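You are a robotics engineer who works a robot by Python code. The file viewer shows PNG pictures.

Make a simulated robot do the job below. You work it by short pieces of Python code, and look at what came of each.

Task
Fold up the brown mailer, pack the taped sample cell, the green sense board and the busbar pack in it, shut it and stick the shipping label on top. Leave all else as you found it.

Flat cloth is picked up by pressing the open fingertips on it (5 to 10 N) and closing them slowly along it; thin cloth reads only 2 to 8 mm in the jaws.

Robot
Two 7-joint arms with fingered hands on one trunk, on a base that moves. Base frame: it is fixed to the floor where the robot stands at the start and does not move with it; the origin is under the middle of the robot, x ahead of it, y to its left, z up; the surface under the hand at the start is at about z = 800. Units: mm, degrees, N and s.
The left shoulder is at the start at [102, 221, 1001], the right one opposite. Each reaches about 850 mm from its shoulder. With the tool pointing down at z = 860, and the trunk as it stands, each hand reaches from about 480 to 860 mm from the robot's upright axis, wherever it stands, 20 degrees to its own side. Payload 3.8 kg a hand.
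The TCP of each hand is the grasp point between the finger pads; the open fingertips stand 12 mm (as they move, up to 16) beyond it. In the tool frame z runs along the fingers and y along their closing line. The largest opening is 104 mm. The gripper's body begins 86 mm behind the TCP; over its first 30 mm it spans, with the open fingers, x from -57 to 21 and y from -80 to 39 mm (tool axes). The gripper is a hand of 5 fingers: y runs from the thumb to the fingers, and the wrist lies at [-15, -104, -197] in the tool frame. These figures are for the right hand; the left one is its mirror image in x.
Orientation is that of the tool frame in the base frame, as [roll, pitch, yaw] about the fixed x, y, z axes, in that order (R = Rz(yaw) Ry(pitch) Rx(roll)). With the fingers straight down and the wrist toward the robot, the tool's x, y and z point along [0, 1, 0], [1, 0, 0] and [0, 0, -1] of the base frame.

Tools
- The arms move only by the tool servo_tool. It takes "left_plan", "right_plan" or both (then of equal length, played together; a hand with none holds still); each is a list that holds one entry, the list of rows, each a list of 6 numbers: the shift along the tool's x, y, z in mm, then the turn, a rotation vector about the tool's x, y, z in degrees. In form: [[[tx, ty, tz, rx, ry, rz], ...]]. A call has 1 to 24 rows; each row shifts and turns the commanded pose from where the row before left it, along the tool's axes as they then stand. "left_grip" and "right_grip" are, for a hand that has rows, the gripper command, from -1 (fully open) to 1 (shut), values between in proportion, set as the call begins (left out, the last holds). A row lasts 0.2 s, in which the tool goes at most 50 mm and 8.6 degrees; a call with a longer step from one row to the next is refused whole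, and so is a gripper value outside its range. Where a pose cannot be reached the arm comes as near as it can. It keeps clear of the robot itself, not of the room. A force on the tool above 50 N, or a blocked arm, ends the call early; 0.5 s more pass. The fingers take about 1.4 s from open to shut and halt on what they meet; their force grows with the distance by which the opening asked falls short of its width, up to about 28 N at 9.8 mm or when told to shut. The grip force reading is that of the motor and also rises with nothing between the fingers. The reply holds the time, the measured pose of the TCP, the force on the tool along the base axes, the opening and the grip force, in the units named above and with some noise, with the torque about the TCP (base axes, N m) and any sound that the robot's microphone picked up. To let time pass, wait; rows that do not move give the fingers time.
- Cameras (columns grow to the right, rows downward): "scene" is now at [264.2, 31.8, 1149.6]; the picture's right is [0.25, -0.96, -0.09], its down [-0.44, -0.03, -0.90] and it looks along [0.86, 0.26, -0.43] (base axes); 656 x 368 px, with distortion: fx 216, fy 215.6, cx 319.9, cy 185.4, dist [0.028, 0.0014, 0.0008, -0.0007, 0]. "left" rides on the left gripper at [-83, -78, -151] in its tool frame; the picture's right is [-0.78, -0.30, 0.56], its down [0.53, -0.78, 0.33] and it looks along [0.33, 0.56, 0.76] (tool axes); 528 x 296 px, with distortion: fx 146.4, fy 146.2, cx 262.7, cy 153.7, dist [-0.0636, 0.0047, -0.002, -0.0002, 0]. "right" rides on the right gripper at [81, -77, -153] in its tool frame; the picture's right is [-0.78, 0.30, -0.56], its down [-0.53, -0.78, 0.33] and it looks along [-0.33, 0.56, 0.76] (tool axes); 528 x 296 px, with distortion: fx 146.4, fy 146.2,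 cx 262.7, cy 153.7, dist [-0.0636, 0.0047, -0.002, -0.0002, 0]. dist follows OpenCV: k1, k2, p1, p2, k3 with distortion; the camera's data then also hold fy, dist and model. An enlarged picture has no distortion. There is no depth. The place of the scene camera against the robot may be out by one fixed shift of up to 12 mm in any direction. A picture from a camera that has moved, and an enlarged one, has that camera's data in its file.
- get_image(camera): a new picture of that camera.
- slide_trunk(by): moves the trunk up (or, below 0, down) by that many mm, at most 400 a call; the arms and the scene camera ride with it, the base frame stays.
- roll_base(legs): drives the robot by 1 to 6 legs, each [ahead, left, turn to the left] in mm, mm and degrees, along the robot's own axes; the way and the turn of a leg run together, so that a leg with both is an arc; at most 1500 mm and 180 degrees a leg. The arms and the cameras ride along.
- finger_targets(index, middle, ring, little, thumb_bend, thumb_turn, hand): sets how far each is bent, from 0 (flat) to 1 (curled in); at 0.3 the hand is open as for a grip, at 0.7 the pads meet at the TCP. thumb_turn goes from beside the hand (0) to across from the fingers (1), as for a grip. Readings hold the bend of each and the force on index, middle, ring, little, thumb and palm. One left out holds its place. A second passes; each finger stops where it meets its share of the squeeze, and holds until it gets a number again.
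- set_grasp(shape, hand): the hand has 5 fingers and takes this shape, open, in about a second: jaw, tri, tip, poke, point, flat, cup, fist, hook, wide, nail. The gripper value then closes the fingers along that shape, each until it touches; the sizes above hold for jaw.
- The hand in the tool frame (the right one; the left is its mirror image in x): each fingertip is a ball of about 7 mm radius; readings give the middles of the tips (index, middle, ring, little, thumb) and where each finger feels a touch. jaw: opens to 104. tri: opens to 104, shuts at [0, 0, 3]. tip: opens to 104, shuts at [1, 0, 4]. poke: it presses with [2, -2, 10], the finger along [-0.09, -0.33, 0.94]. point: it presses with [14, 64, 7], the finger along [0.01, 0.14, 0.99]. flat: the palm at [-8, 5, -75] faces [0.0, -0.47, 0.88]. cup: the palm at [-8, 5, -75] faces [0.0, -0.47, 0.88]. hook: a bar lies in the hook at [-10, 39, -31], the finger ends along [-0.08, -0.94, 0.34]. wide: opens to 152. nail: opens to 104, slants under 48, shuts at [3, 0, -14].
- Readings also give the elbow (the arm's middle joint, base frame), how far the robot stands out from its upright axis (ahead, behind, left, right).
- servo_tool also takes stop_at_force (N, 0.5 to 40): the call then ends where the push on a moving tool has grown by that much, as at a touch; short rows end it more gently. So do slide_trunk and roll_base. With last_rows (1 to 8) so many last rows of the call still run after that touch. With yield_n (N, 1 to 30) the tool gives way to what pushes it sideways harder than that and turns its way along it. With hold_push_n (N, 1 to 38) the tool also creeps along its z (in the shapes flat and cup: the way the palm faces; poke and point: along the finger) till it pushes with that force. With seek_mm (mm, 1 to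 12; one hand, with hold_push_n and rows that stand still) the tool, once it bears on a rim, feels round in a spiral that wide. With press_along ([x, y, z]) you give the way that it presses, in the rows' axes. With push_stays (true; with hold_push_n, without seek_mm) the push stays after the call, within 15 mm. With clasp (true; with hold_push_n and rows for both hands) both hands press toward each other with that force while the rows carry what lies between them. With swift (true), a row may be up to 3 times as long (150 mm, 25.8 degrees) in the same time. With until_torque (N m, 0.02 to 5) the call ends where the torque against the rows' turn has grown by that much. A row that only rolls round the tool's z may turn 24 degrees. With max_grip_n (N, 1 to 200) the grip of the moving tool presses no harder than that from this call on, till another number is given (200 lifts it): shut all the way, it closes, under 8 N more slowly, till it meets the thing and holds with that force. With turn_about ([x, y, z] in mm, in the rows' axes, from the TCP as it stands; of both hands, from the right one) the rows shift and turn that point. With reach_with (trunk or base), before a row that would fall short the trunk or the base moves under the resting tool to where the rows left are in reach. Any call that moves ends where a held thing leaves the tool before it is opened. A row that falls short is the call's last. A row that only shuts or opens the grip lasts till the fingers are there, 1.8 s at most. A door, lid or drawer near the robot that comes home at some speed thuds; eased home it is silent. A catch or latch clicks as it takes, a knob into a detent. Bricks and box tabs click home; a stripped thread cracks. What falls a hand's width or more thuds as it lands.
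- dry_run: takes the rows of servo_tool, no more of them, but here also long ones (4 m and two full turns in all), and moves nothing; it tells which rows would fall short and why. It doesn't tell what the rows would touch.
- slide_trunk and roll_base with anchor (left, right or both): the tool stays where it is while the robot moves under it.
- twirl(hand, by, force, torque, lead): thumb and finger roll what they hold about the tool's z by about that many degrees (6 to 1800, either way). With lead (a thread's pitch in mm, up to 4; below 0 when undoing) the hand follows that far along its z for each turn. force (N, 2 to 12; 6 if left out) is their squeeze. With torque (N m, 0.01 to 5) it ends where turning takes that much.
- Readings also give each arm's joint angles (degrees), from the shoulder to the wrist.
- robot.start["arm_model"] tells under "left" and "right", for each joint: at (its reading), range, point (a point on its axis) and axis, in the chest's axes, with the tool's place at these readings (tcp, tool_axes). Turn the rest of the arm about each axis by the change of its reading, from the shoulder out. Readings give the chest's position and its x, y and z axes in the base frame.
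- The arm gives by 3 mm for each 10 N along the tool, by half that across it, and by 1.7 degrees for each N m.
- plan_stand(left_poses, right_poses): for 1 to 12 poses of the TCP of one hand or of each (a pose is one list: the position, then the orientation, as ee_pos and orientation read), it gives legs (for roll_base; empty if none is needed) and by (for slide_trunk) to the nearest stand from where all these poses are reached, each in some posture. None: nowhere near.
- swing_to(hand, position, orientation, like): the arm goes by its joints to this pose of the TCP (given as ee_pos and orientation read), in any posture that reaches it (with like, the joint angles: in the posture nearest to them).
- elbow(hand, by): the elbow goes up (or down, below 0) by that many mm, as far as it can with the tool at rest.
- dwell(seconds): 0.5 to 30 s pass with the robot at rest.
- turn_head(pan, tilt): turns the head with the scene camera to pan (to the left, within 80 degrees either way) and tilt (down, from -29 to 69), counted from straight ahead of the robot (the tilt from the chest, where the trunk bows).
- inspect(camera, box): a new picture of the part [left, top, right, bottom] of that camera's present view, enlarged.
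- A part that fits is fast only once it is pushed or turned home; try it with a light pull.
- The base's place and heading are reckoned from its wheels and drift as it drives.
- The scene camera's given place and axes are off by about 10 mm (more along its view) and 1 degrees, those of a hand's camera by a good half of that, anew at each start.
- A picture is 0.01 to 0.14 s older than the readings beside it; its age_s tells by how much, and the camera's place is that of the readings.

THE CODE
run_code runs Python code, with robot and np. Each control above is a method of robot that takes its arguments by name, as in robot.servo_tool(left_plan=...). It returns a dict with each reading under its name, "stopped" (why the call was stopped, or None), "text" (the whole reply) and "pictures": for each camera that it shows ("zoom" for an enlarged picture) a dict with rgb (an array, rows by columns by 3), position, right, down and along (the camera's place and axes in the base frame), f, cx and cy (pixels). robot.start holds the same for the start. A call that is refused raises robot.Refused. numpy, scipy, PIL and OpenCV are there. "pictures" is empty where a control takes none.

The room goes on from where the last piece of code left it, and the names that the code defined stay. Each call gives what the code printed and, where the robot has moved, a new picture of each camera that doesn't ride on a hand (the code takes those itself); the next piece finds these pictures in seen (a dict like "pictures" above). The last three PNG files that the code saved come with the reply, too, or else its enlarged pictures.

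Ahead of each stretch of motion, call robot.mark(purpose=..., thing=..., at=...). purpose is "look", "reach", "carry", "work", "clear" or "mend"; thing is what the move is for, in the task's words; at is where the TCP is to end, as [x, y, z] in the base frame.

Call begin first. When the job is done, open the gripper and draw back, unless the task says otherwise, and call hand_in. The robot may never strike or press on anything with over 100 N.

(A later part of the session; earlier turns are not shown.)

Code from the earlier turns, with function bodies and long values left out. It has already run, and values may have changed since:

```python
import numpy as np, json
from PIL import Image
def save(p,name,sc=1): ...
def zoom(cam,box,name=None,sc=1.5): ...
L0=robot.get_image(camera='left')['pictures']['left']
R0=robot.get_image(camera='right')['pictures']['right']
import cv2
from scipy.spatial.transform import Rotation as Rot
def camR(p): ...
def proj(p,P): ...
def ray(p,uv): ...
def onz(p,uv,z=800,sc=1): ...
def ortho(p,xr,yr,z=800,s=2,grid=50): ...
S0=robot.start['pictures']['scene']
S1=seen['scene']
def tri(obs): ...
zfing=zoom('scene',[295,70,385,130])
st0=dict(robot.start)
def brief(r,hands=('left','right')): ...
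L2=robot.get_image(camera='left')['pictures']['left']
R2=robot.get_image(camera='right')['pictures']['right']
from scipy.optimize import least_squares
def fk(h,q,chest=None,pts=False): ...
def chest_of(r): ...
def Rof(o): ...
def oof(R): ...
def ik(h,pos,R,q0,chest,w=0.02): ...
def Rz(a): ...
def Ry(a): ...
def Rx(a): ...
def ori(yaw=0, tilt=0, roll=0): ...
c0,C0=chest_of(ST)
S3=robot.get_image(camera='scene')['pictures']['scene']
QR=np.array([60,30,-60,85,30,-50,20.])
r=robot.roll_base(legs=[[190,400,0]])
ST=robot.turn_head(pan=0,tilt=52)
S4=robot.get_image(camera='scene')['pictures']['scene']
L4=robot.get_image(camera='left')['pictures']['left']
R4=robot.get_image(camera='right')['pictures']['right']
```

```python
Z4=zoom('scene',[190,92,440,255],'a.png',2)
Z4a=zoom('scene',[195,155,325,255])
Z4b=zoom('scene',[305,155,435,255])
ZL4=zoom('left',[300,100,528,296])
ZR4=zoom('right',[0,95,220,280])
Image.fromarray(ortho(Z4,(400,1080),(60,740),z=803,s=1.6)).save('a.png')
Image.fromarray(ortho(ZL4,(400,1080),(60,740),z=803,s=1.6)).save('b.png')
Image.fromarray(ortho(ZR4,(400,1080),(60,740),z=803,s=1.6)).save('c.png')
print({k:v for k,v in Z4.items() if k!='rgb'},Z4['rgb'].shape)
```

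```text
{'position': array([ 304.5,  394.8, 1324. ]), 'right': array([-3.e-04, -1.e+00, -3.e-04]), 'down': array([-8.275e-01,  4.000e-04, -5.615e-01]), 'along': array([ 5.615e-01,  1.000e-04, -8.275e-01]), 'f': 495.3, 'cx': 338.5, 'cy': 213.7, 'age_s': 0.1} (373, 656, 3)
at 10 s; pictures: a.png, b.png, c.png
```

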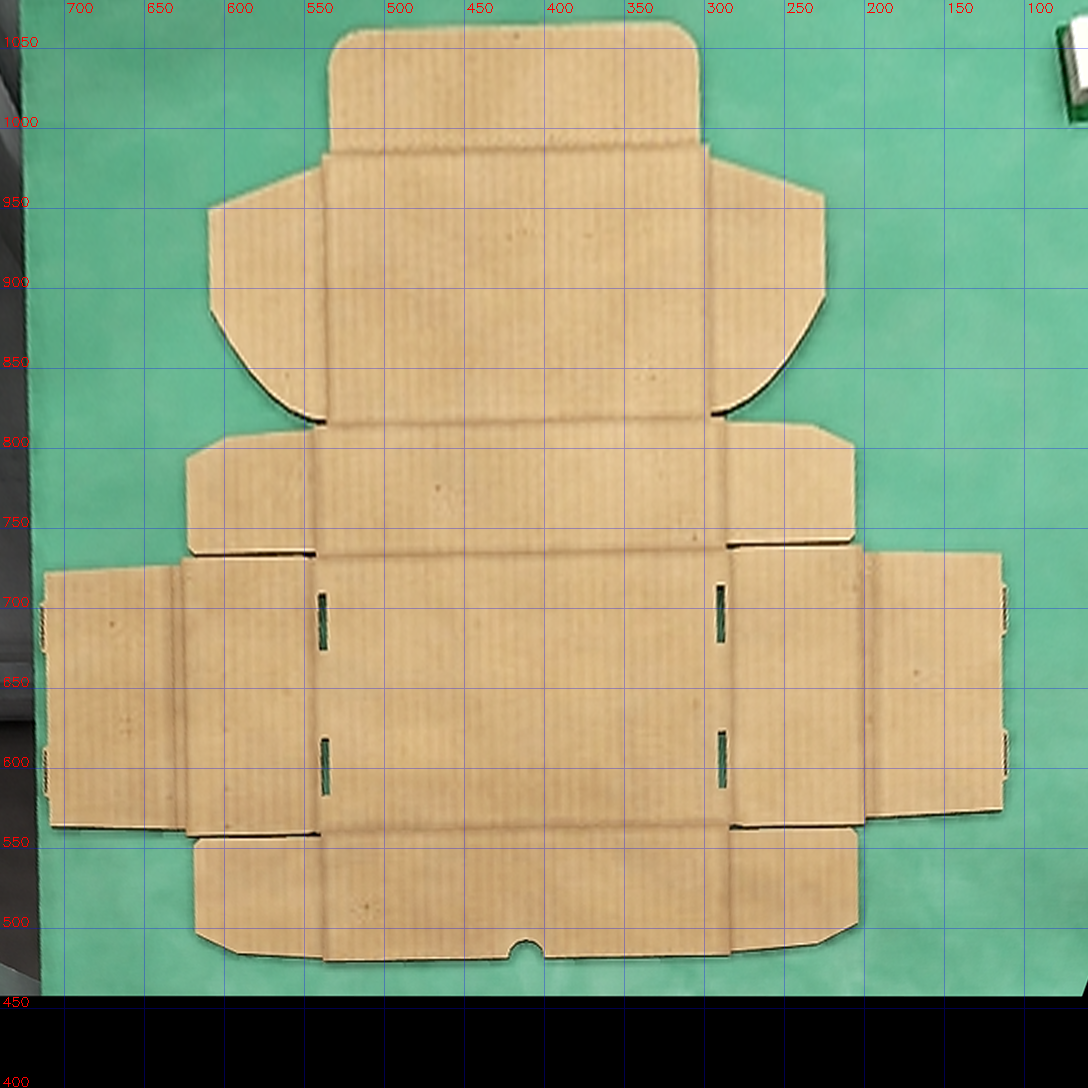

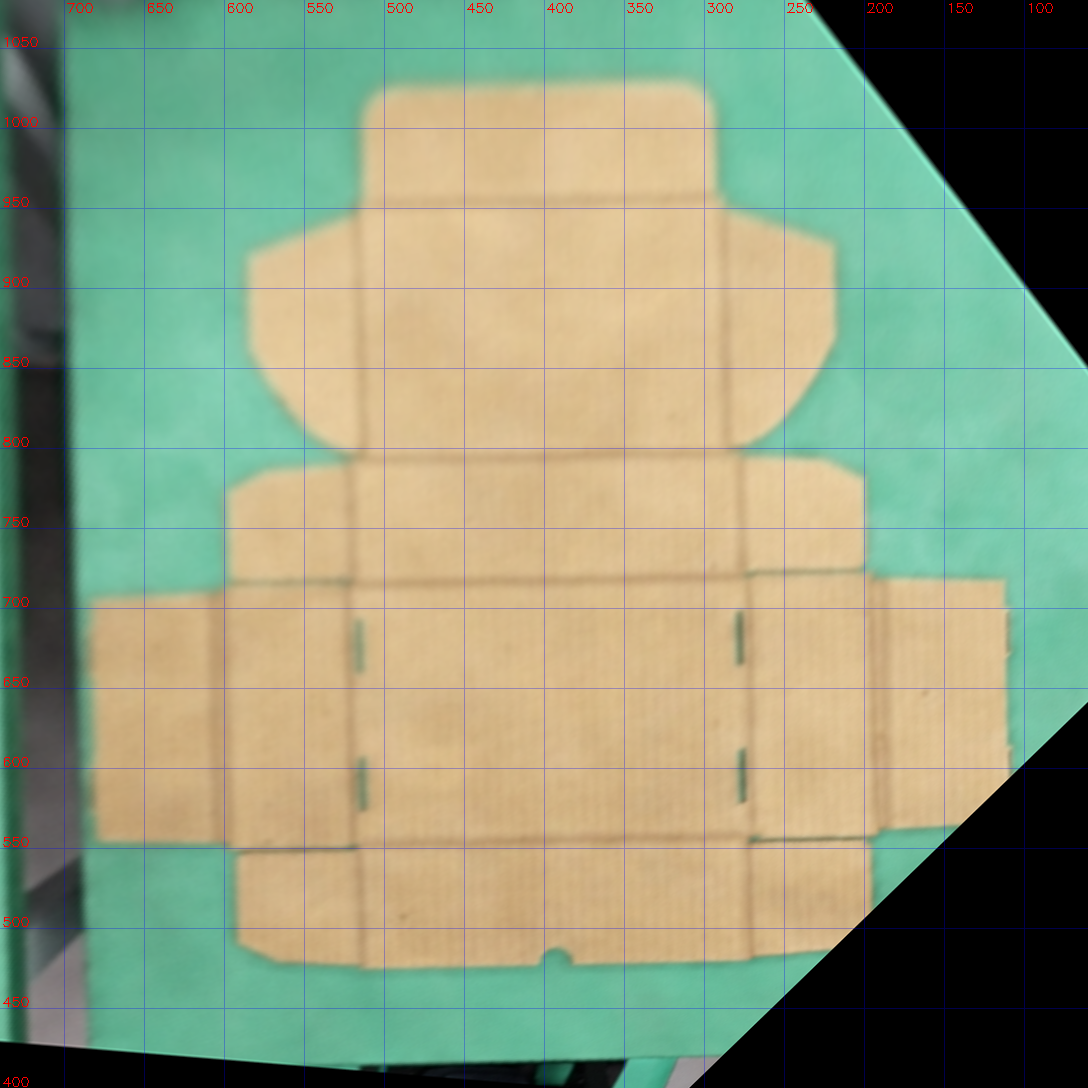

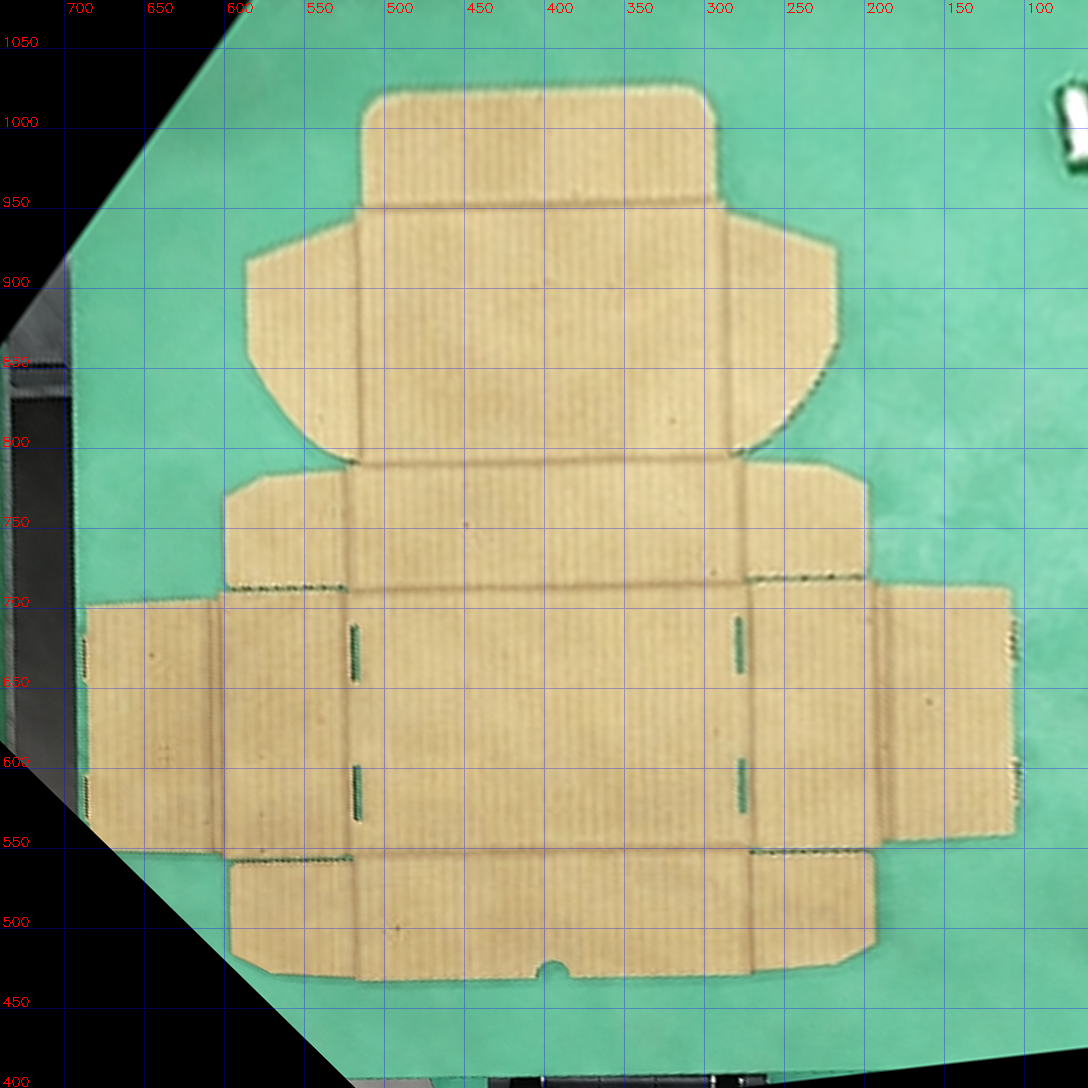

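```python
zl1=zoom('left',[225,120,285,170]);zl2=zoom('left',[250,205,310,255]);zr1=zoom('right',[250,120,310,170]);zr2=zoom('right',[220,205,280,255])
def pose_of(r,h): return np.array(r[h+'_ee_pos'],float),Rof(r[h+'_orientation'])
def tips_w(r,h):
    p,R=pose_of(r,h);return np.array(r[h+'_fingertips'])@R.T+p
def draw_tips(p,r,hands=('left','right'),sc=1,extra=None):
    im=cv2.resize(p['rgb'],None,fx=sc,fy=sc,interpolation=cv2.INTER_CUBIC) if sc!=1 else p['rgb'].copy()
    for h in hands:
        for i,T in enumerate(tips_w(r,h)):
            uv=(proj(p,T)+.5)*sc-.5;d=np.linalg.norm(T-p['position'])
            if abs(uv).max()<5000: cv2.circle(im,tuple(int(round(x)) for x in uv),int(p['f']*sc*(8 if i==4 else 7)/d),(255,0,0),1,cv2.LINE_AA)
    return im
im=np.vstack([np.hstack([draw_tips(zl1,ST,['left']),draw_tips(zl2,ST,['left'])]),np.hstack([draw_tips(zr1,ST,['right']),draw_tips(zr2,ST,['right'])])])
Image.fromarray(im).resize((im.shape[1]*3//2,im.shape[0]*3//2),Image.LANCZOS).save('a.png')
Image.fromarray(draw_tips(zfing,st0,['right'],2)).save('b.png')
for z,h in((zl1,'left'),(zl2,'left'),(zr1,'right'),(zr2,'right')): print(np.round(proj(z,tips_w(ST,h))*1.5))
```

```text
[[379. 228.]
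 [304. 278.]
 [220. 313.]
 [ 79. 336.]
 [585. 987.]]
[[ 168. -492.]
 [  98. -445.]
 [  20. -413.]
 [-111. -391.]
 [ 359.  213.]]
[[316. 234.]
 [383. 279.]
 [471. 326.]
 [602. 348.]
 [101. 976.]]
[[ 574. -488.]
 [ 637. -446.]
 [ 719. -402.]
 [ 842. -382.]
 [ 373.  207.]]
at 10 s; pictures: a.png, b.png
```

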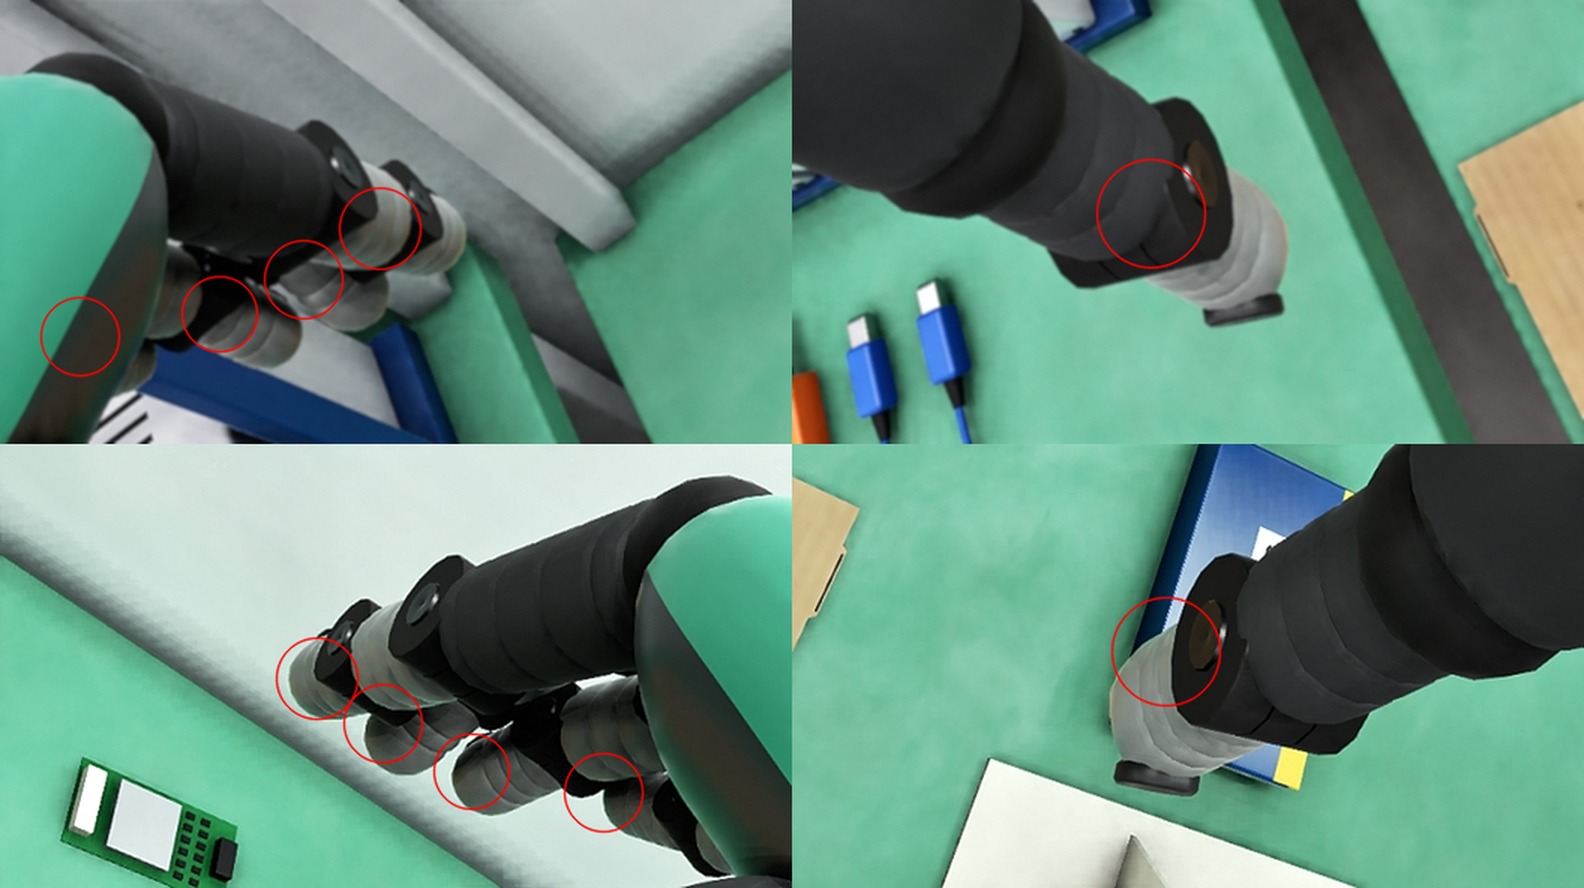

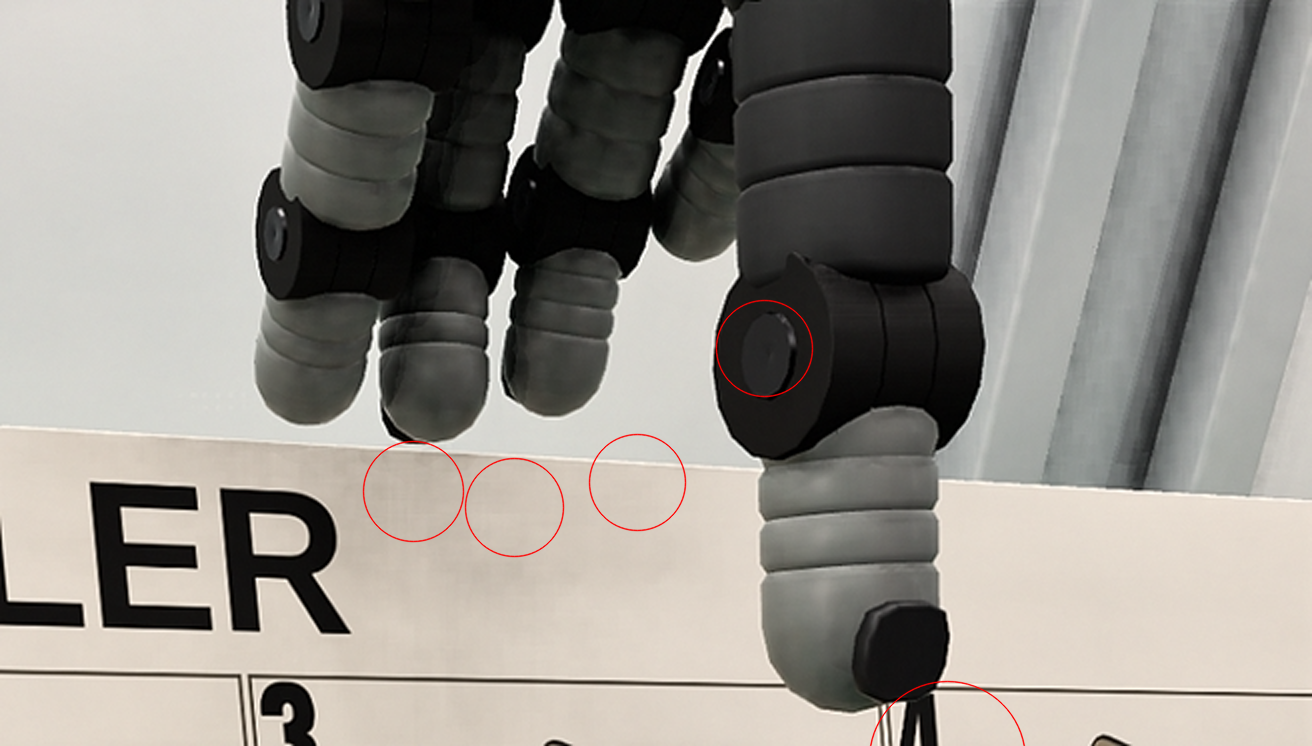

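```python
def brown(im):
    f=im.astype(np.float32);v=(f[...,0]-f[...,1])/(f.sum(-1)+30)
    return np.clip((v+0.09)/0.11,0,1).astype(np.float32)
XR,YR,SS=(430,1110),(70,760),1.0
ref=brown(ortho(Z4,XR,YR,803,SS,0))
refm=cv2.GaussianBlur(ref,(0,0),2)
px2w=lambda c,r:np.stack([XR[1]-r/SS,YR[1]-c/SS],-1)
mask0=(ref>0.5).astype(np.uint8)
n,lab,stt,_=cv2.connectedComponentsWithStats(cv2.morphologyEx(mask0,cv2.MORPH_CLOSE,np.ones((7,7))));mask0=(lab==lab[450,350]).astype(np.uint8)
band=cv2.dilate(mask0,np.ones((15,15)))
cn=max(cv2.findContours(mask0,0,1)[0],key=len)[:,0][::60]
views={'S0':(S0,'scene',0),'S1':(S1,'scene',0),'S3':(S3,'scene',0),'Z4':(Z4,'scene',1),'L0':(L0,'left',0),'L2':(L2,'left',0),'ZL4':(ZL4,'left',1),'R0':(R0,'right',0),'R2':(R2,'right',0),'ZR4':(ZR4,'right',1)}
OBS=[]
for k,(p,cam,sd) in views.items():
    o=ortho(p,XR,YR,803,SS,0);b_=cv2.GaussianBlur(brown(o),(0,0),1.5)
    f=o.astype(float);good=((f.sum(-1)>250)&((f.max(-1)-f.min(-1))>28)).astype(np.uint8)
    if cam=='scene': H=np.eye(3,dtype=np.float32)
    else:
        src=np.float32([[610,950],[225,957],[708,563],[114,574]]);dst=np.float32([[586,920],[218,926],[682,551],[108,560]])
        w2p=lambda a:np.float32(np.stack([(YR[1]-a[:,0])*SS,(XR[1]-a[:,1])*SS],-1))
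        H=cv2.getPerspectiveTransform(w2p(src),w2p(dst))
    cnt=0
    for it in range(2):
        wb=cv2.warpPerspective(b_,H,b_.shape[::-1],flags=cv2.INTER_LINEAR|cv2.WARP_INVERSE_MAP);wg=cv2.warpPerspective(good,H,b_.shape[::-1],flags=cv2.INTER_NEAREST|cv2.WARP_INVERSE_MAP)
        cs=cv2.goodFeaturesToTrack(cv2.GaussianBlur(mask0.astype(np.float32),(0,0),2),60,0.03,12,blockSize=9)[:,0].astype(int)
        A=[];B=[];I=[];W=16;Sr=28 if it==0 else 6
        pad=60;wbp=np.pad(wb,pad);rp=np.pad(refm,pad);wgp=np.pad(wg,pad)
        for i,(c,r_) in enumerate(cs):
            T=rp[r_+pad-W:r_+pad+W+1,c+pad-W:c+pad+W+1];Sx=wbp[r_+pad-W-Sr:r_+pad+W+Sr+1,c+pad-W-Sr:c+pad+W+Sr+1]
            m=cv2.matchTemplate(Sx,T,cv2.TM_CCOEFF_NORMED);_,mx,_,(a,b)=cv2.minMaxLoc(m)
            if mx<0.93 or a in(0,2*Sr) or b in(0,2*Sr): continue
            if wgp[r_+pad+b-Sr-W:r_+pad+b-Sr+W,c+pad+a-Sr-W:c+pad+a-Sr+W].mean()<0.85: continue
            da=0.5*(m[b,a-1]-m[b,a+1])/(m[b,a-1]-2*m[b,a]+m[b,a+1]);db=0.5*(m[b-1,a]-m[b+1,a])/(m[b-1,a]-2*m[b,a]+m[b+1,a])
            q=cv2.perspectiveTransform(np.float32([[[c+a+da-Sr,r_+b+db-Sr]]]),H)[0,0]
            A.append((c,r_));B.append(q);I.append(i)
        if len(A)>=7:
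            H2,inl=cv2.findHomography(np.float32(A),np.float32(B),cv2.RANSAC,2.5);H=H2.astype(np.float32)
        else: inl=np.zeros((len(A),1))
    for i,q,g in zip(I,B,inl[:,0]):
        if g: OBS.append((k,i,proj(p,np.r_[px2w(q[0],q[1]),803])));cnt+=1
    print(k,cnt,len(A))
P0=px2w(cs[:,0].astype(float),cs[:,1].astype(float))
TIP=[]
def addtip(p,cam,r,h,d,sc):
    T=tips_w(r,h)
    for i,uv in d.items(): TIP.append((p,cam,T[i],(np.array(uv)+.5)/sc-.5))
addtip(zl1,'left',ST,'left',{0:(427,234),1:(348,292),2:(263,329)},1.5);addtip(zl2,'left',ST,'left',{4:(441,253)},1.5)
addtip(zr1,'right',ST,'right',{0:(329,234),1:(404,291),2:(490,332),3:(642,356)},1.5);addtip(zr2,'right',ST,'right',{4:(374,273)},1.5)
addtip(zfing,'scene',st0,'right',{0:(309,370),1:(434,386),2:(556,362),3:(703,210),4:(850,625)},2)
```

```text
S0 28 29
S1 10 10
S3 29 29
Z4 31 31
L0 21 22
L2 20 21
ZL4 26 27
R0 0 1
R2 25 25
ZR4 30 30
at 10 s; pictures: none, as the robot has not moved
```

```python
CAL={'scene':np.zeros(9),'left':np.zeros(6),'right':np.zeros(6)}
def corr(p,cam,cal=None):
    c=(cal or CAL)[cam];M=camR(p);q=dict(p)
    q['position']=np.array(p['position'])+M.T@c[3:6]+(c[6:9] if cam=='scene' else 0)
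    M2=Rot.from_rotvec(np.radians(c[:3])).as_matrix()@M
    q['right'],q['down'],q['along']=M2;return q
byview={}
for k,i,uv in OBS: byview.setdefault(k,[]).append((i,uv))
NP=len(P0)
def unpack(x):
    cal={'scene':x[:9],'left':x[9:15],'right':x[15:21]};return cal,x[21],x[22:25],x[25:25+6*len(views)].reshape(-1,6),x[25+6*len(views):].reshape(-1,2)
ZPRIOR=[803,6]
def res(x):
    cal,z,od,jit,P=unpack(x);P3=np.c_[P,np.full(NP,z)];out=[]
    for j,(k,(p,cam,sd)) in enumerate(views.items()):
        if k not in byview: continue
        I=[i for i,_ in byview[k]];U=np.array([u for _,u in byview[k]])
        Q=P3[I]
        if sd==0: Q=(Q-[100,200,0])@Rz(od[2]).T+[100+od[0],200+od[1],0]
        q=corr(p,cam,cal);q['position']=q['position']+jit[j,:3];Rj=Rot.from_rotvec(np.radians(jit[j,3:])).as_matrix()
        for a in('right','down','along'): q[a]=Rj@q[a]
        d=np.linalg.norm(Q-q['position'],axis=1)[:,None]
        sig=np.maximum(0.3,1.2*p['f']/d*0.7)
        out.append(((proj(q,Q)-U)/sig).ravel())
    for p,cam,T,uv in TIP:
        q=corr(p,cam,cal);out.append((proj(q,T)-uv)/(p['f']/np.linalg.norm(T-q['position'])*1.0))
    out+= [cal['scene'][:3]/0.7,cal['scene'][3:6]/np.array([7,7,12]),cal['scene'][6:]/7,cal['left'][:3]/0.4,cal['left'][3:]/5,cal['right'][:3]/0.4,cal['right'][3:]/5,[(z-ZPRIOR[0])/ZPRIOR[1]],od/np.array([6,6,.5]),(jit/np.array([.5,.5,.5,.08,.08,.08])).ravel(),(P-P0).ravel()/200]
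    return np.concatenate(out)
x0=np.r_[np.zeros(21),803,np.zeros(3+6*len(views)),P0.ravel()]
sol=least_squares(res,x0,loss='soft_l1',max_nfev=30)
cal,zm,od,jit,PM=unpack(sol.x);np.set_printoptions(precision=2,suppress=True,linewidth=170)
print(cal,zm,od,np.sqrt(np.mean(sol.fun**2)));CAL={k:v.copy() for k,v in cal.items()}
for p,cam,T,uv in TIP:
    q=corr(p,cam);print(cam,(proj(q,T)-uv)/(p['f']/np.linalg.norm(T-q['position'])))
Image.fromarray(ortho(corr(Z4,'scene'),(440,1060),(80,720),z=zm,s=2)).save('a.png')
```

```text
{'scene': array([ 0.83,  0.5 ,  0.18, 19.51,  1.44, 18.54,  3.98,  3.62, -3.22]), 'left': array([  0.3 ,  -0.28,  -0.01, -10.47,  -2.85,  11.31]), 'right': array([-0.79,  0.3 , -0.6 ,  0.14,  1.01, 11.53])} 794.7796921010257 [ 1.72  4.61 -0.04] 0.7391476323041896
left [1.09 0.21]
left [ 0.74 -0.64]
left [ 0.02 -0.79]
left [1.23 3.65]
right [-0.55  1.14]
right [-1.27 -0.52]
right [-0.08  0.89]
right [-2.03  0.38]
right [ 0.01 -0.15]
scene [ 1.8  -1.01]
scene [ 0.09 -0.59]
scene [ 1.61 -0.91]
scene [-0.1  -0.04]
scene [1.42 0.2 ]
at 10 s; pictures: a.png
```

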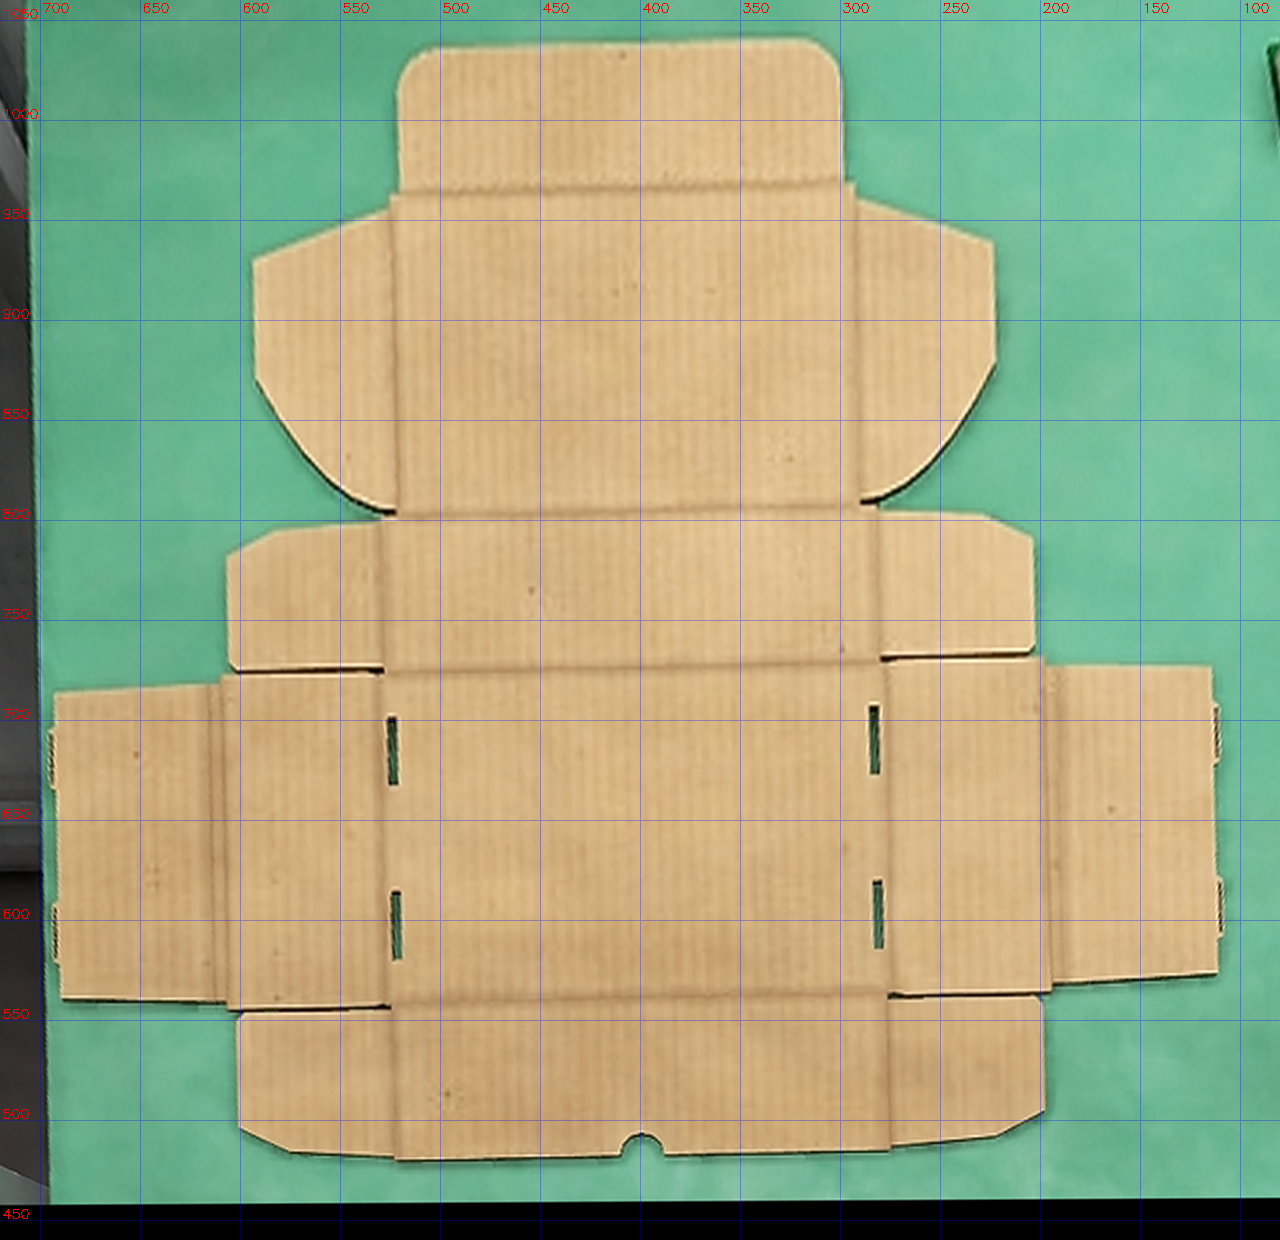

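```python
def intool(p,cam,r,h):
    q=corr(p,cam);t,R=pose_of(r,h);q['position']=R.T@(q['position']-t)
    for a in('right','down','along'): q[a]=R.T@q[a]
    return q
A=intool(zfing,'scene',st0,'right');B=intool(zr2,'right',ST,'right');B1=intool(zr1,'right',ST,'right')
u=lambda uv,s:(np.array(uv,float)+.5)/s-.5
print(A['position'],B['position'])
print('ball',tri([(A,u((850,625),2)),(B,u((374,273),1.5))]))
print('nail',tri([(A,u((901,651),2)),(B,u((364,334),1.5))]))
print('IP hub',tri([(A,u((770,355),2)),(B,u((416,190),1.5))]))
print('idx ball',tri([(A,u((309,370),2)),(B1,u((329,234),1.5))]))
print('idx DIP hub',tri([(A,u((275,235),2)),(B1,u((341,194),1.5))]))
print('idx PIP hub',tri([(A,u((309,12),2)),(B1,u((424,157),1.5))]))
save(zr2,'a.png',2.2);save(zr1,'b.png',2.2)
```

```text
[ 139.71 -263.69  -49.28] [  77.44  -70.67 -144.32]
ball (array([ -0.11, -58.16,   2.21]), [array([ 3.7, -0.9]), array([-2.5, -3. ])])
nail (array([ -1.69, -64.24,   2.77]), [array([ 3.3, -0.9]), array([-2.2, -2.7])])
IP hub (array([  9.15, -51.32, -18.53]), [array([ 3.6, -0.9]), array([-2.7, -3. ])])
idx ball (array([ 4.72, 61.01,  4.07]), [array([ 2.6, -0. ]), array([-1.8, -1.8])])
idx DIP hub (array([ 12.9 ,  55.25, -11.4 ]), [array([3.9, 0. ]), array([-2.8, -2.9])])
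idx PIP hub (array([ 14.83,  47.04, -35.14]), [array([ 4.3, -0.1]), array([-3.3, -3.4])])
at 10 s; pictures: a.png, b.png
```

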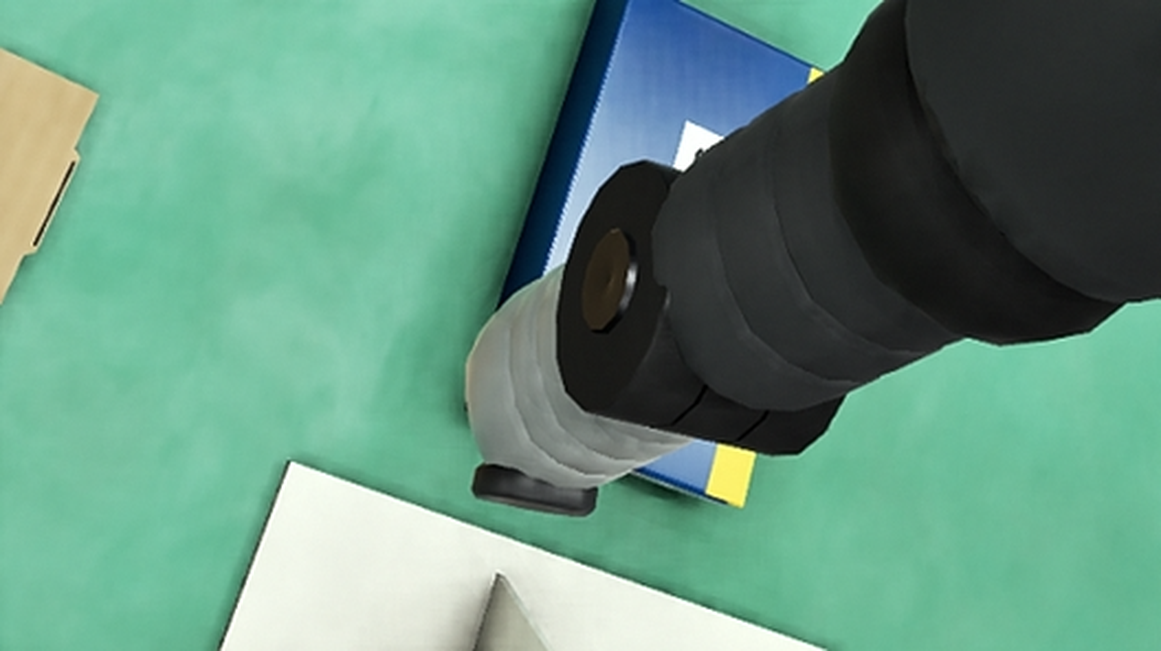

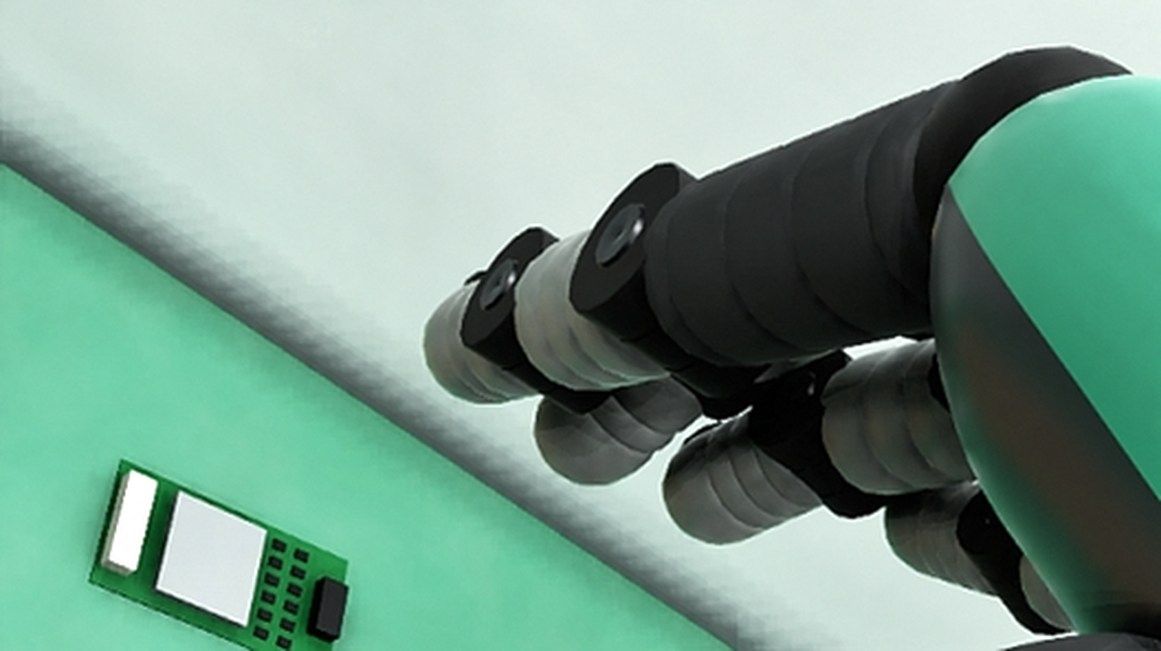

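```python
from scipy.spatial.transform import Slerp
CMD={h:pose_of(ST,h) for h in('left','right')}
LAST=ST
def sync(r,hands=('left','right')):
    for h in hands: CMD[h]=pose_of(r,h)
def ang(Ra,Rb): return np.degrees(np.linalg.norm(Rot.from_matrix(Ra.T@Rb).as_rotvec()))
def interp(a,b,t):
    return a[0]+(b[0]-a[0])*t, a[1]@Rot.from_rotvec(Rot.from_matrix(a[1].T@b[1]).as_rotvec()*t).as_matrix()
def dense(start,wps,v=40,w=7.5):
    out=[];a=start
    for b in wps:
        b=(np.array(b[0],float),b[1]);n=max(1,int(np.ceil(max(np.linalg.norm(b[0]-a[0])/v,ang(a[1],b[1])/w)-1e-6)))
        out+=[interp(a,b,(i+1)/n) for i in range(n)];a=b
    return out
def resample(start,ps,n):
    al=[start]+ps;m=len(ps);out=[]
    for i in range(1,n+1):
        s=i*m/n;j=min(int(s),m-1);out.append(interp(al[j],al[j+1],s-j))
    return out
def torows(start,ps):
    rows=[];a=start
    for b in ps:
        rows.append([float(x) for x in np.r_[a[1].T@(b[0]-a[0]),np.degrees(Rot.from_matrix(a[1].T@b[1]).as_rotvec())]]);a=b
    return rows
def plan(left=None,right=None,v=40,w=7.5):
    P={h:dense(CMD[h],x,v,w) for h,x in(('left',left),('right',right)) if x}
    n=max(len(x) for x in P.values())
    return {h:(x if len(x)==n else resample(CMD[h],x,n)) for h,x in P.items()},n
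def go(left=None,right=None,v=40,w=7.5,quiet=False,**kw):
    global LAST
    P,n=plan(left,right,v,w);nc=int(np.ceil(n/24));k=int(np.ceil(n/nc))
    for i in range(0,n,k):
        r=robot.servo_tool(**{h+'_plan':[torows(CMD[h],x[i:i+k])] for h,x in P.items()},**kw);LAST=r
        if r['stopped'] or 'hold_push_n' in kw or 'yield_n' in kw: sync(r,P.keys())
        else:
            for h,x in P.items(): CMD[h]=x[i:i+k][-1]
        if r['stopped']: break
    if not quiet:
        brief(r,P.keys())
        for h in P: print('  lag',h,np.array(r[h+'_ee_pos'])-CMD[h][0],round(ang(pose_of(r,h)[1],CMD[h][1]),1),'q',r[h+'_joint angles'],'elb',r[h+'_elbow'])
    return r
def dry(left=None,right=None,v=100,w=25):
    P,n=plan(left,right,v,w)
    r=robot.dry_run(**{h+'_plan':[torows(CMD[h],x)] for h,x in P.items()});print(r['text']);return r
def shape(h,s):
    global LAST
    LAST=robot.set_grasp(shape=s,hand=h);print(h,s,LAST[h+'_fingertips'],LAST[h+'_bend']);return LAST
def fingers(h,**kw):
    global LAST
    LAST=robot.finger_targets(hand=h,**kw);print(h,LAST[h+'_fingertips'],LAST[h+'_bend'],LAST[h+'_finger forces'],LAST['stopped']);return LAST
def swing(h,pose,like=None):
    global LAST
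    kw={} if like is None else {'like':[float(x) for x in like]}
    LAST=robot.swing_to(hand=h,position=[float(x) for x in pose[0]],orientation=[float(x) for x in oof(pose[1])],**kw);sync(LAST,[h]);brief(LAST,[h]);print(LAST[h+'_joint angles'],LAST[h+'_elbow']);return LAST
def mark(purpose,thing,at): robot.mark(purpose=purpose,thing=thing,at=[round(float(x),1) for x in at])
def at(tip,R,loc): return (np.array(tip,float)-R@np.array(loc,float),R)
def ikp(h,pose,q0=None):
    ch=chest_of(LAST);q,e,a=ik(h,pose[0],pose[1],np.array(LAST[h+'_joint angles']) if q0 is None else q0,ch)
    P=fk(h,q,ch,True)[2];print(h,np.round(pose[0]),'q',np.round(q),'err',round(e,1),round(a,1),'elb',np.round(P[3]),'wr',np.round(P[5]));return q
MC=np.array([643.5,402.5,0]);MYAW=1.2;ZT=795.
def M(x,y,z=0): return MC+Rz(MYAW)@np.array([x,y,0.])+[0,0,ZT+z]
PT={'right':np.array([14,63,0.]),'left':np.array([-14,63,0.])}
for yaw in(-50,-70): ikp('left',at(M(15,45,10),ori(yaw,0),PT['left']))
for yaw in(0,15):
    q=ikp('right',at(M(-172,-60,7),ori(yaw,-3),PT['right']),QR);ikp('right',at(M(-50,-60,60),ori(yaw,-3),PT['right']),q);ikp('right',at(M(-172,-60,120),ori(yaw,-3),PT['right']),q)
mark('reach','brown mailer',M(-235,-74,130))
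shape('right','point');shape('left','point');
```

```text
left [628. 505. 805.] q [ 32.  48. -54. 106.  53. -49.  -4.] err 0.0 0.0 elb [ 333.  817. 1045.] wr [ 572.  595. 1002.]
left [649. 512. 805.] q [ 30.  38. -41.  94.  69. -62. -42.] err 0.0 0.0 elb [ 343.  780. 1017.] wr [ 628.  615. 1002.]
right [410. 325. 805.] q [ 14.  45. -76. 139. -14. -90.  80.] err 0.0 0.0 elb [ 259.  -14. 1003.] wr [ 316.  310. 1008.]
right [532. 327. 858.] q [ 28.  39. -62. 132.   8. -92.  69.] err 0.0 0.0 elb [ 324.    8. 1008.] wr [ 438.  312. 1061.]
right [410. 325. 918.] q [  -2.   15.  -57.  143.  -30. -114.   43.] err 31.3 8.4 elb [201. 124. 935.] wr [ 342.  364. 1112.]
right [416. 309. 805.] q [ 17.  55. -76. 141.  -7. -76.  70.] err 0.0 0.0 elb [ 264.  -51. 1042.] wr [ 329.  270. 1008.]
right [538. 312. 858.] q [ 33.  50. -64. 133.  18. -77.  58.] err 0.0 0.0 elb [ 327.  -32. 1047.] wr [ 451.  273. 1061.]
right [416. 309. 918.] q [ 64.  41. -92. 143.  33. -98.  83.] err 44.0 11.2 elb [ 421.    2. 1104.] wr [ 384.  330. 1115.]
right point [[15.0, 64.1, -1.4], [-9.4, -7.4, -52.1], [-24.7, -11.0, -56.8], [-36.7, -10.0, -61.5], [18.8, 30.9, -24.7]] [0.28, 0.97, 0.96, 0.97, 0.99, 0.59]
left point [[-14.1, 63.9, -0.4], [10.4, -8.4, -53.3], [24.5, -10.1, -58.6], [37.0, -10.2, -61.7], [-19.0, 33.8, -27.6]] [0.27, 0.97, 0.98, 0.97, 0.98, 0.58]
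at 13 s; pictures: scene
```

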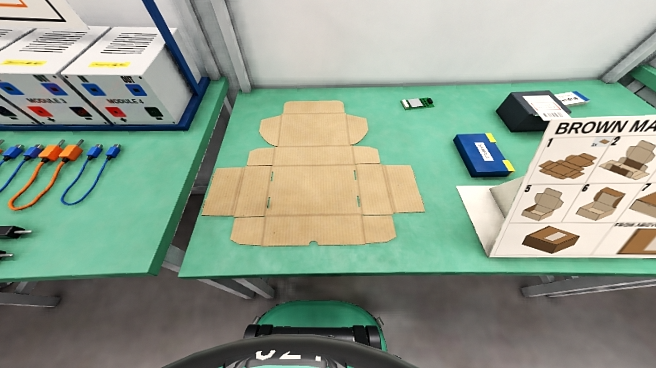

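```python
PT={'right':np.array([15,64,-1.2]),'left':np.array([-14.1,63.9,-0.4])}
for yaw,t in((0,-3),(15,-3),(25,-8)):
    for y in(-60,-100):
        ps=[at(M(-172,y,7),ori(yaw,t),PT['right']),at(M(-172,y,50),ori(yaw,t),PT['right'])]
        r=robot.plan_stand(right_poses=[[float(v) for v in np.r_[p,oof(R)]] for p,R in ps]);print(yaw,t,y,r['text'])
        q=ikp('right',ps[0],QR);ikp('right',ps[1],q)
```

```text
0 -3 -60 legs: []
by: 100.0
right [409. 324. 804.] q [ 13.  46. -76. 139. -14. -90.  80.] err 0.0 0.0 elb [ 258.  -15. 1004.] wr [ 315.  309. 1007.]
right [409. 324. 847.] q [ 20.  43. -78. 143. -10. -99.  79.] err 9.4 1.7 elb [ 284.   -4. 1001.] wr [ 319.  321. 1044.]
0 -3 -100 legs: []
by: 100.0
right [410. 284. 804.] q [ 14.  56. -76. 142. -12. -84.  83.] err 0.0 0.0 elb [ 253.  -53. 1041.] wr [ 316.  269. 1007.]
right [410. 284. 847.] q [ 27.  50. -83. 143.  -5. -96.  85.] err 25.4 4.0 elb [ 300.  -32. 1033.] wr [ 330.  296. 1032.]
15 -3 -60 legs: []
by: 100.0
right [415. 308. 804.] q [ 17.  56. -76. 141.  -8. -75.  70.] err 0.0 0.0 elb [ 263.  -52. 1043.] wr [ 328.  269. 1007.]
right [415. 308. 847.] q [ 30.  52. -82. 143.   1. -85.  72.] err 22.6 2.8 elb [ 307.  -39. 1044.] wr [ 344.  288. 1036.]
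15 -3 -100 legs: []
by: 100.0
right [416. 268. 804.] q [ 20.  66. -78. 143.  -6. -68.  74.] err 3.3 0.1 elb [ 260.  -81. 1086.] wr [ 331.  230. 1004.]
right [416. 268. 847.] q [ 34.  63. -84. 143.   6. -74.  73.] err 36.0 3.6 elb [ 298.  -72. 1088.] wr [ 360.  245. 1027.]
25 -8 -60 legs: []
by: 100.0
right [422. 298. 810.] q [ 24.  60. -76. 142.   8. -70.  59.] err 0.0 0.0 elb [ 281.  -64. 1065.] wr [ 359.  253. 1020.]
right [422. 298. 853.] q [ 39.  58. -81. 143.  20. -76.  61.] err 18.8 3.1 elb [ 321.  -59. 1080.] wr [ 382.  264. 1054.]
25 -8 -100 legs: []
by: 100.0
right [422. 258. 810.] q [ 27.  70. -77. 143.  10. -62.  60.] err 1.2 0.1 elb [ 269.  -90. 1109.] wr [ 361.  213. 1019.]
right [422. 258. 853.] q [ 42.  69. -83. 143.  26. -64.  57.] err 25.8 4.6 elb [ 299.  -89. 1124.] wr [ 395.  217. 1049.]
at 13 s; pictures: scene
```

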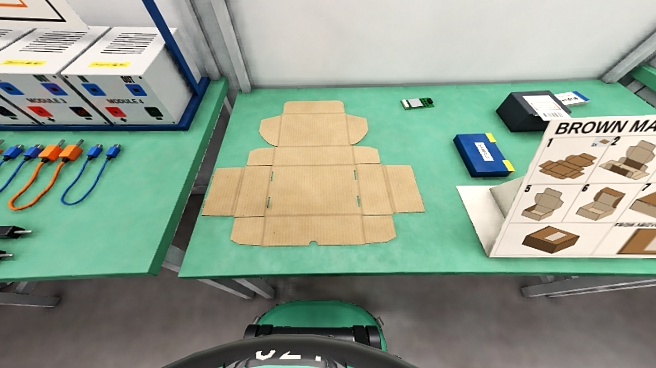

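```python
def stand(h,ps):
    r=robot.plan_stand(**{h+'_poses':[[float(v) for v in np.r_[p,oof(R)]] for p,R in ps]});print('   stand:',r['text'].replace('\n',' '))
for yaw,t in((35,-8),(45,-8),(55,-8)):
    for y in(-25,-60):
        print(yaw,t,y)
        ps=[at(M(-172,y,7),ori(yaw,t),PT['right']),at(M(-172,y,50),ori(yaw,t),PT['right']),at(M(-90,y,80),ori(yaw,t),PT['right'])]
        stand('right',ps)
        q=ikp('right',ps[0],QR);ikp('right',ps[1],q)
```

```text
35 -8 -25
   stand: legs: [] by: 100.0
right [429. 325. 810.] q [ 28.  55. -77. 139.  13. -68.  49.] err 0.0 0.0 elb [ 298.  -49. 1053.] wr [ 375.  269. 1020.]
right [429. 325. 853.] q [ 36.  55. -77. 143.  21. -74.  50.] err 6.2 1.1 elb [ 320.  -50. 1066.] wr [ 383.  273. 1060.]
35 -8 -60
   stand: legs: [] by: 100.0
right [429. 290. 810.] q [ 28.  64. -76. 141.  15. -62.  49.] err 0.0 0.0 elb [ 285.  -75. 1086.] wr [ 376.  234. 1020.]
right [429. 290. 853.] q [ 39.  64. -79. 143.  27. -66.  48.] err 14.0 2.5 elb [ 308.  -76. 1101.] wr [ 395.  239. 1056.]
45 -8 -25
   stand: legs: [] by: 0.0
right [438. 318. 810.] q [ 32.  58. -77. 137.  22. -61.  37.] err 0.0 0.0 elb [ 305.  -59. 1070.] wr [ 395.  254. 1020.]
right [438. 318. 853.] q [ 36.  60. -75. 143.  28. -66.  38.] err 0.3 0.0 elb [ 312.  -64. 1083.] wr [ 395.  254. 1062.]
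45 -8 -60
   stand: legs: [] by: 100.0
right [438. 283. 810.] q [ 33.  66. -77. 139.  24. -55.  36.] err 0.0 0.0 elb [ 290.  -82. 1101.] wr [ 395.  219. 1020.]
right [438. 283. 853.] q [ 40.  68. -77. 143.  33. -59.  35.] err 5.9 1.2 elb [ 299.  -87. 1119.] wr [ 404.  220. 1060.]
55 -8 -25
   stand: legs: [] by: 0.0
right [448. 313. 810.] q [ 37.  60. -79. 135.  32. -56.  24.] err 0.0 0.0 elb [ 314.  -64. 1084.] wr [ 417.  242. 1020.]
right [448. 313. 853.] q [ 41.  62. -76. 140.  37. -60.  25.] err 0.0 0.0 elb [ 318.  -70. 1098.] wr [ 417.  242. 1063.]
55 -8 -60
   stand: legs: [] by: 0.0
right [449. 278. 810.] q [ 38.  67. -79. 136.  35. -50.  21.] err 0.0 0.0 elb [ 296.  -85. 1112.] wr [ 417.  207. 1020.]
right [449. 278. 853.] q [ 41.  70. -76. 142.  41. -54.  21.] err 0.0 0.0 elb [ 296.  -92. 1129.] wr [ 417.  207. 1063.]
at 13 s; pictures: scene
```

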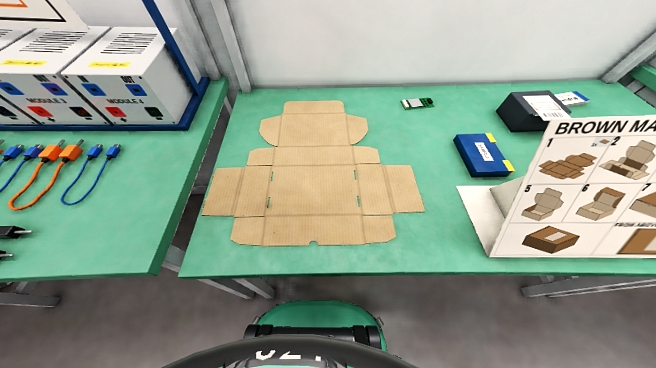

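```python
Rr=ori(50,-6)
pre=at(M(-90,-45,130),Rr,PT['right'])
q1=ikp('right',pre,np.array([45,58,-72,130,40,-65,25.]))
q0=np.array(LAST['right_joint angles'])
for t in np.linspace(0,1,11):
    p,R,P=fk('right',q0+(q1-q0)*t,chest_of(LAST),True);print(round(t,1),np.round(p),'elb',np.round(P[3]),'wr',np.round(P[5]),'cam',np.round(p+R@[81,-77,-153]))
```

```text
right [525. 297. 930.] q [ 51.  62. -64. 137.  57. -65.  21.] err 0.0 0.0 elb [ 339.  -72. 1125.] wr [ 483.  224. 1138.]
0.0 [ 712.  181. 1282.] elb [ 429.  -20. 1275.] wr [ 608.  166. 1479.] cam [ 635.  262. 1435.]
0.1 [ 696.  279. 1258.] elb [ 427.  -26. 1255.] wr [ 614.  173. 1438.] cam [ 634.  281. 1437.]
0.2 [ 660.  358. 1268.] elb [ 423.  -32. 1235.] wr [ 616.  181. 1397.] cam [ 643.  278. 1438.]
0.3 [ 633.  404. 1303.] elb [ 418.  -38. 1216.] wr [ 613.  188. 1356.] cam [ 666.  259. 1420.]
0.4 [ 634.  415. 1340.] elb [ 411.  -43. 1198.] wr [ 606.  194. 1317.] cam [ 692.  237. 1368.]
0.5 [ 666.  400. 1350.] elb [ 402.  -49. 1182.] wr [ 594.  201. 1279.] cam [ 700.  225. 1287.]
0.6 [ 710.  373. 1313.] elb [ 391.  -54. 1167.] wr [ 578.  206. 1244.] cam [ 674.  228. 1196.]
0.7 [ 736.  347. 1226.] elb [ 380.  -59. 1154.] wr [ 559.  212. 1212.] cam [ 614.  245. 1124.]
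0.8 [ 716.  328. 1112.] elb [ 367.  -63. 1142.] wr [ 536.  216. 1183.] cam [ 539.  266. 1086.]
0.9 [ 642.  314. 1003.] elb [ 353.  -68. 1133.] wr [ 511.  220. 1158.] cam [ 472.  287. 1081.]
1.0 [525. 297. 930.] elb [ 339.  -72. 1125.] wr [ 483.  224. 1138.] cam [ 424.  303. 1091.]
at 13 s; pictures: none, as the robot has not moved
```

```python
mark('reach','brown mailer front wall',pre[0])
swing('right',pre,q1)
Rl=ori(-65,-6)
tl=at(M(18,60,45),Rl,PT['left'])
mark('reach','brown mailer base',tl[0])
r=go(left=[tl])
Zc=zoom('scene',[220,130,420,290],None)
Image.fromarray(draw_tips(corr(Zc,'scene'),r,sc=2)).save('a.png')
L5=robot.get_image(camera='left')['pictures']['left'];save(L5,'b.png',2)
R5=robot.get_image(camera='right')['pictures']['right'];save(R5,'c.png',2)
r5=r
```

```text
t 17.4 stopped: None
right pos [524.1, 296.2, 930.2] ori [-174.0, -0.1, 140.2] F [0.5, -1.2, -0.2] T [0.02, 0.01, 0.0] w 0.2 g 0.0 ff [0.0, 0.1, 0.1, 0.0, 0.0, 0.0]
[47.7, 61.6, -61.4, 136.6, 56.3, -66.0, 19.9] [334.8, -71.1, 1117.9]
t 20.1 stopped: None
left pos [644.2, 523.6, 844.0] ori [-174.0, 0.1, 24.9] F [-0.6, -0.1, 0.2] T [-0.02, 0.01, -0.03] w 0.1 g 0.1 ff [0.0, 0.0, 0.1, 0.0, 0.0, 0.1]
  > left joints allow a turn about the tool's z of: [150.0, -140.0]
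  lag left [-1.94 -2.86 -2.28] 0.1 q [38.3, 44.5, -48.5, 101.0, 67.3, -64.9, -26.3] elb [358.6, 806.7, 1048.9]
at 20 s; pictures: scene, a.png, b.png, c.png
```

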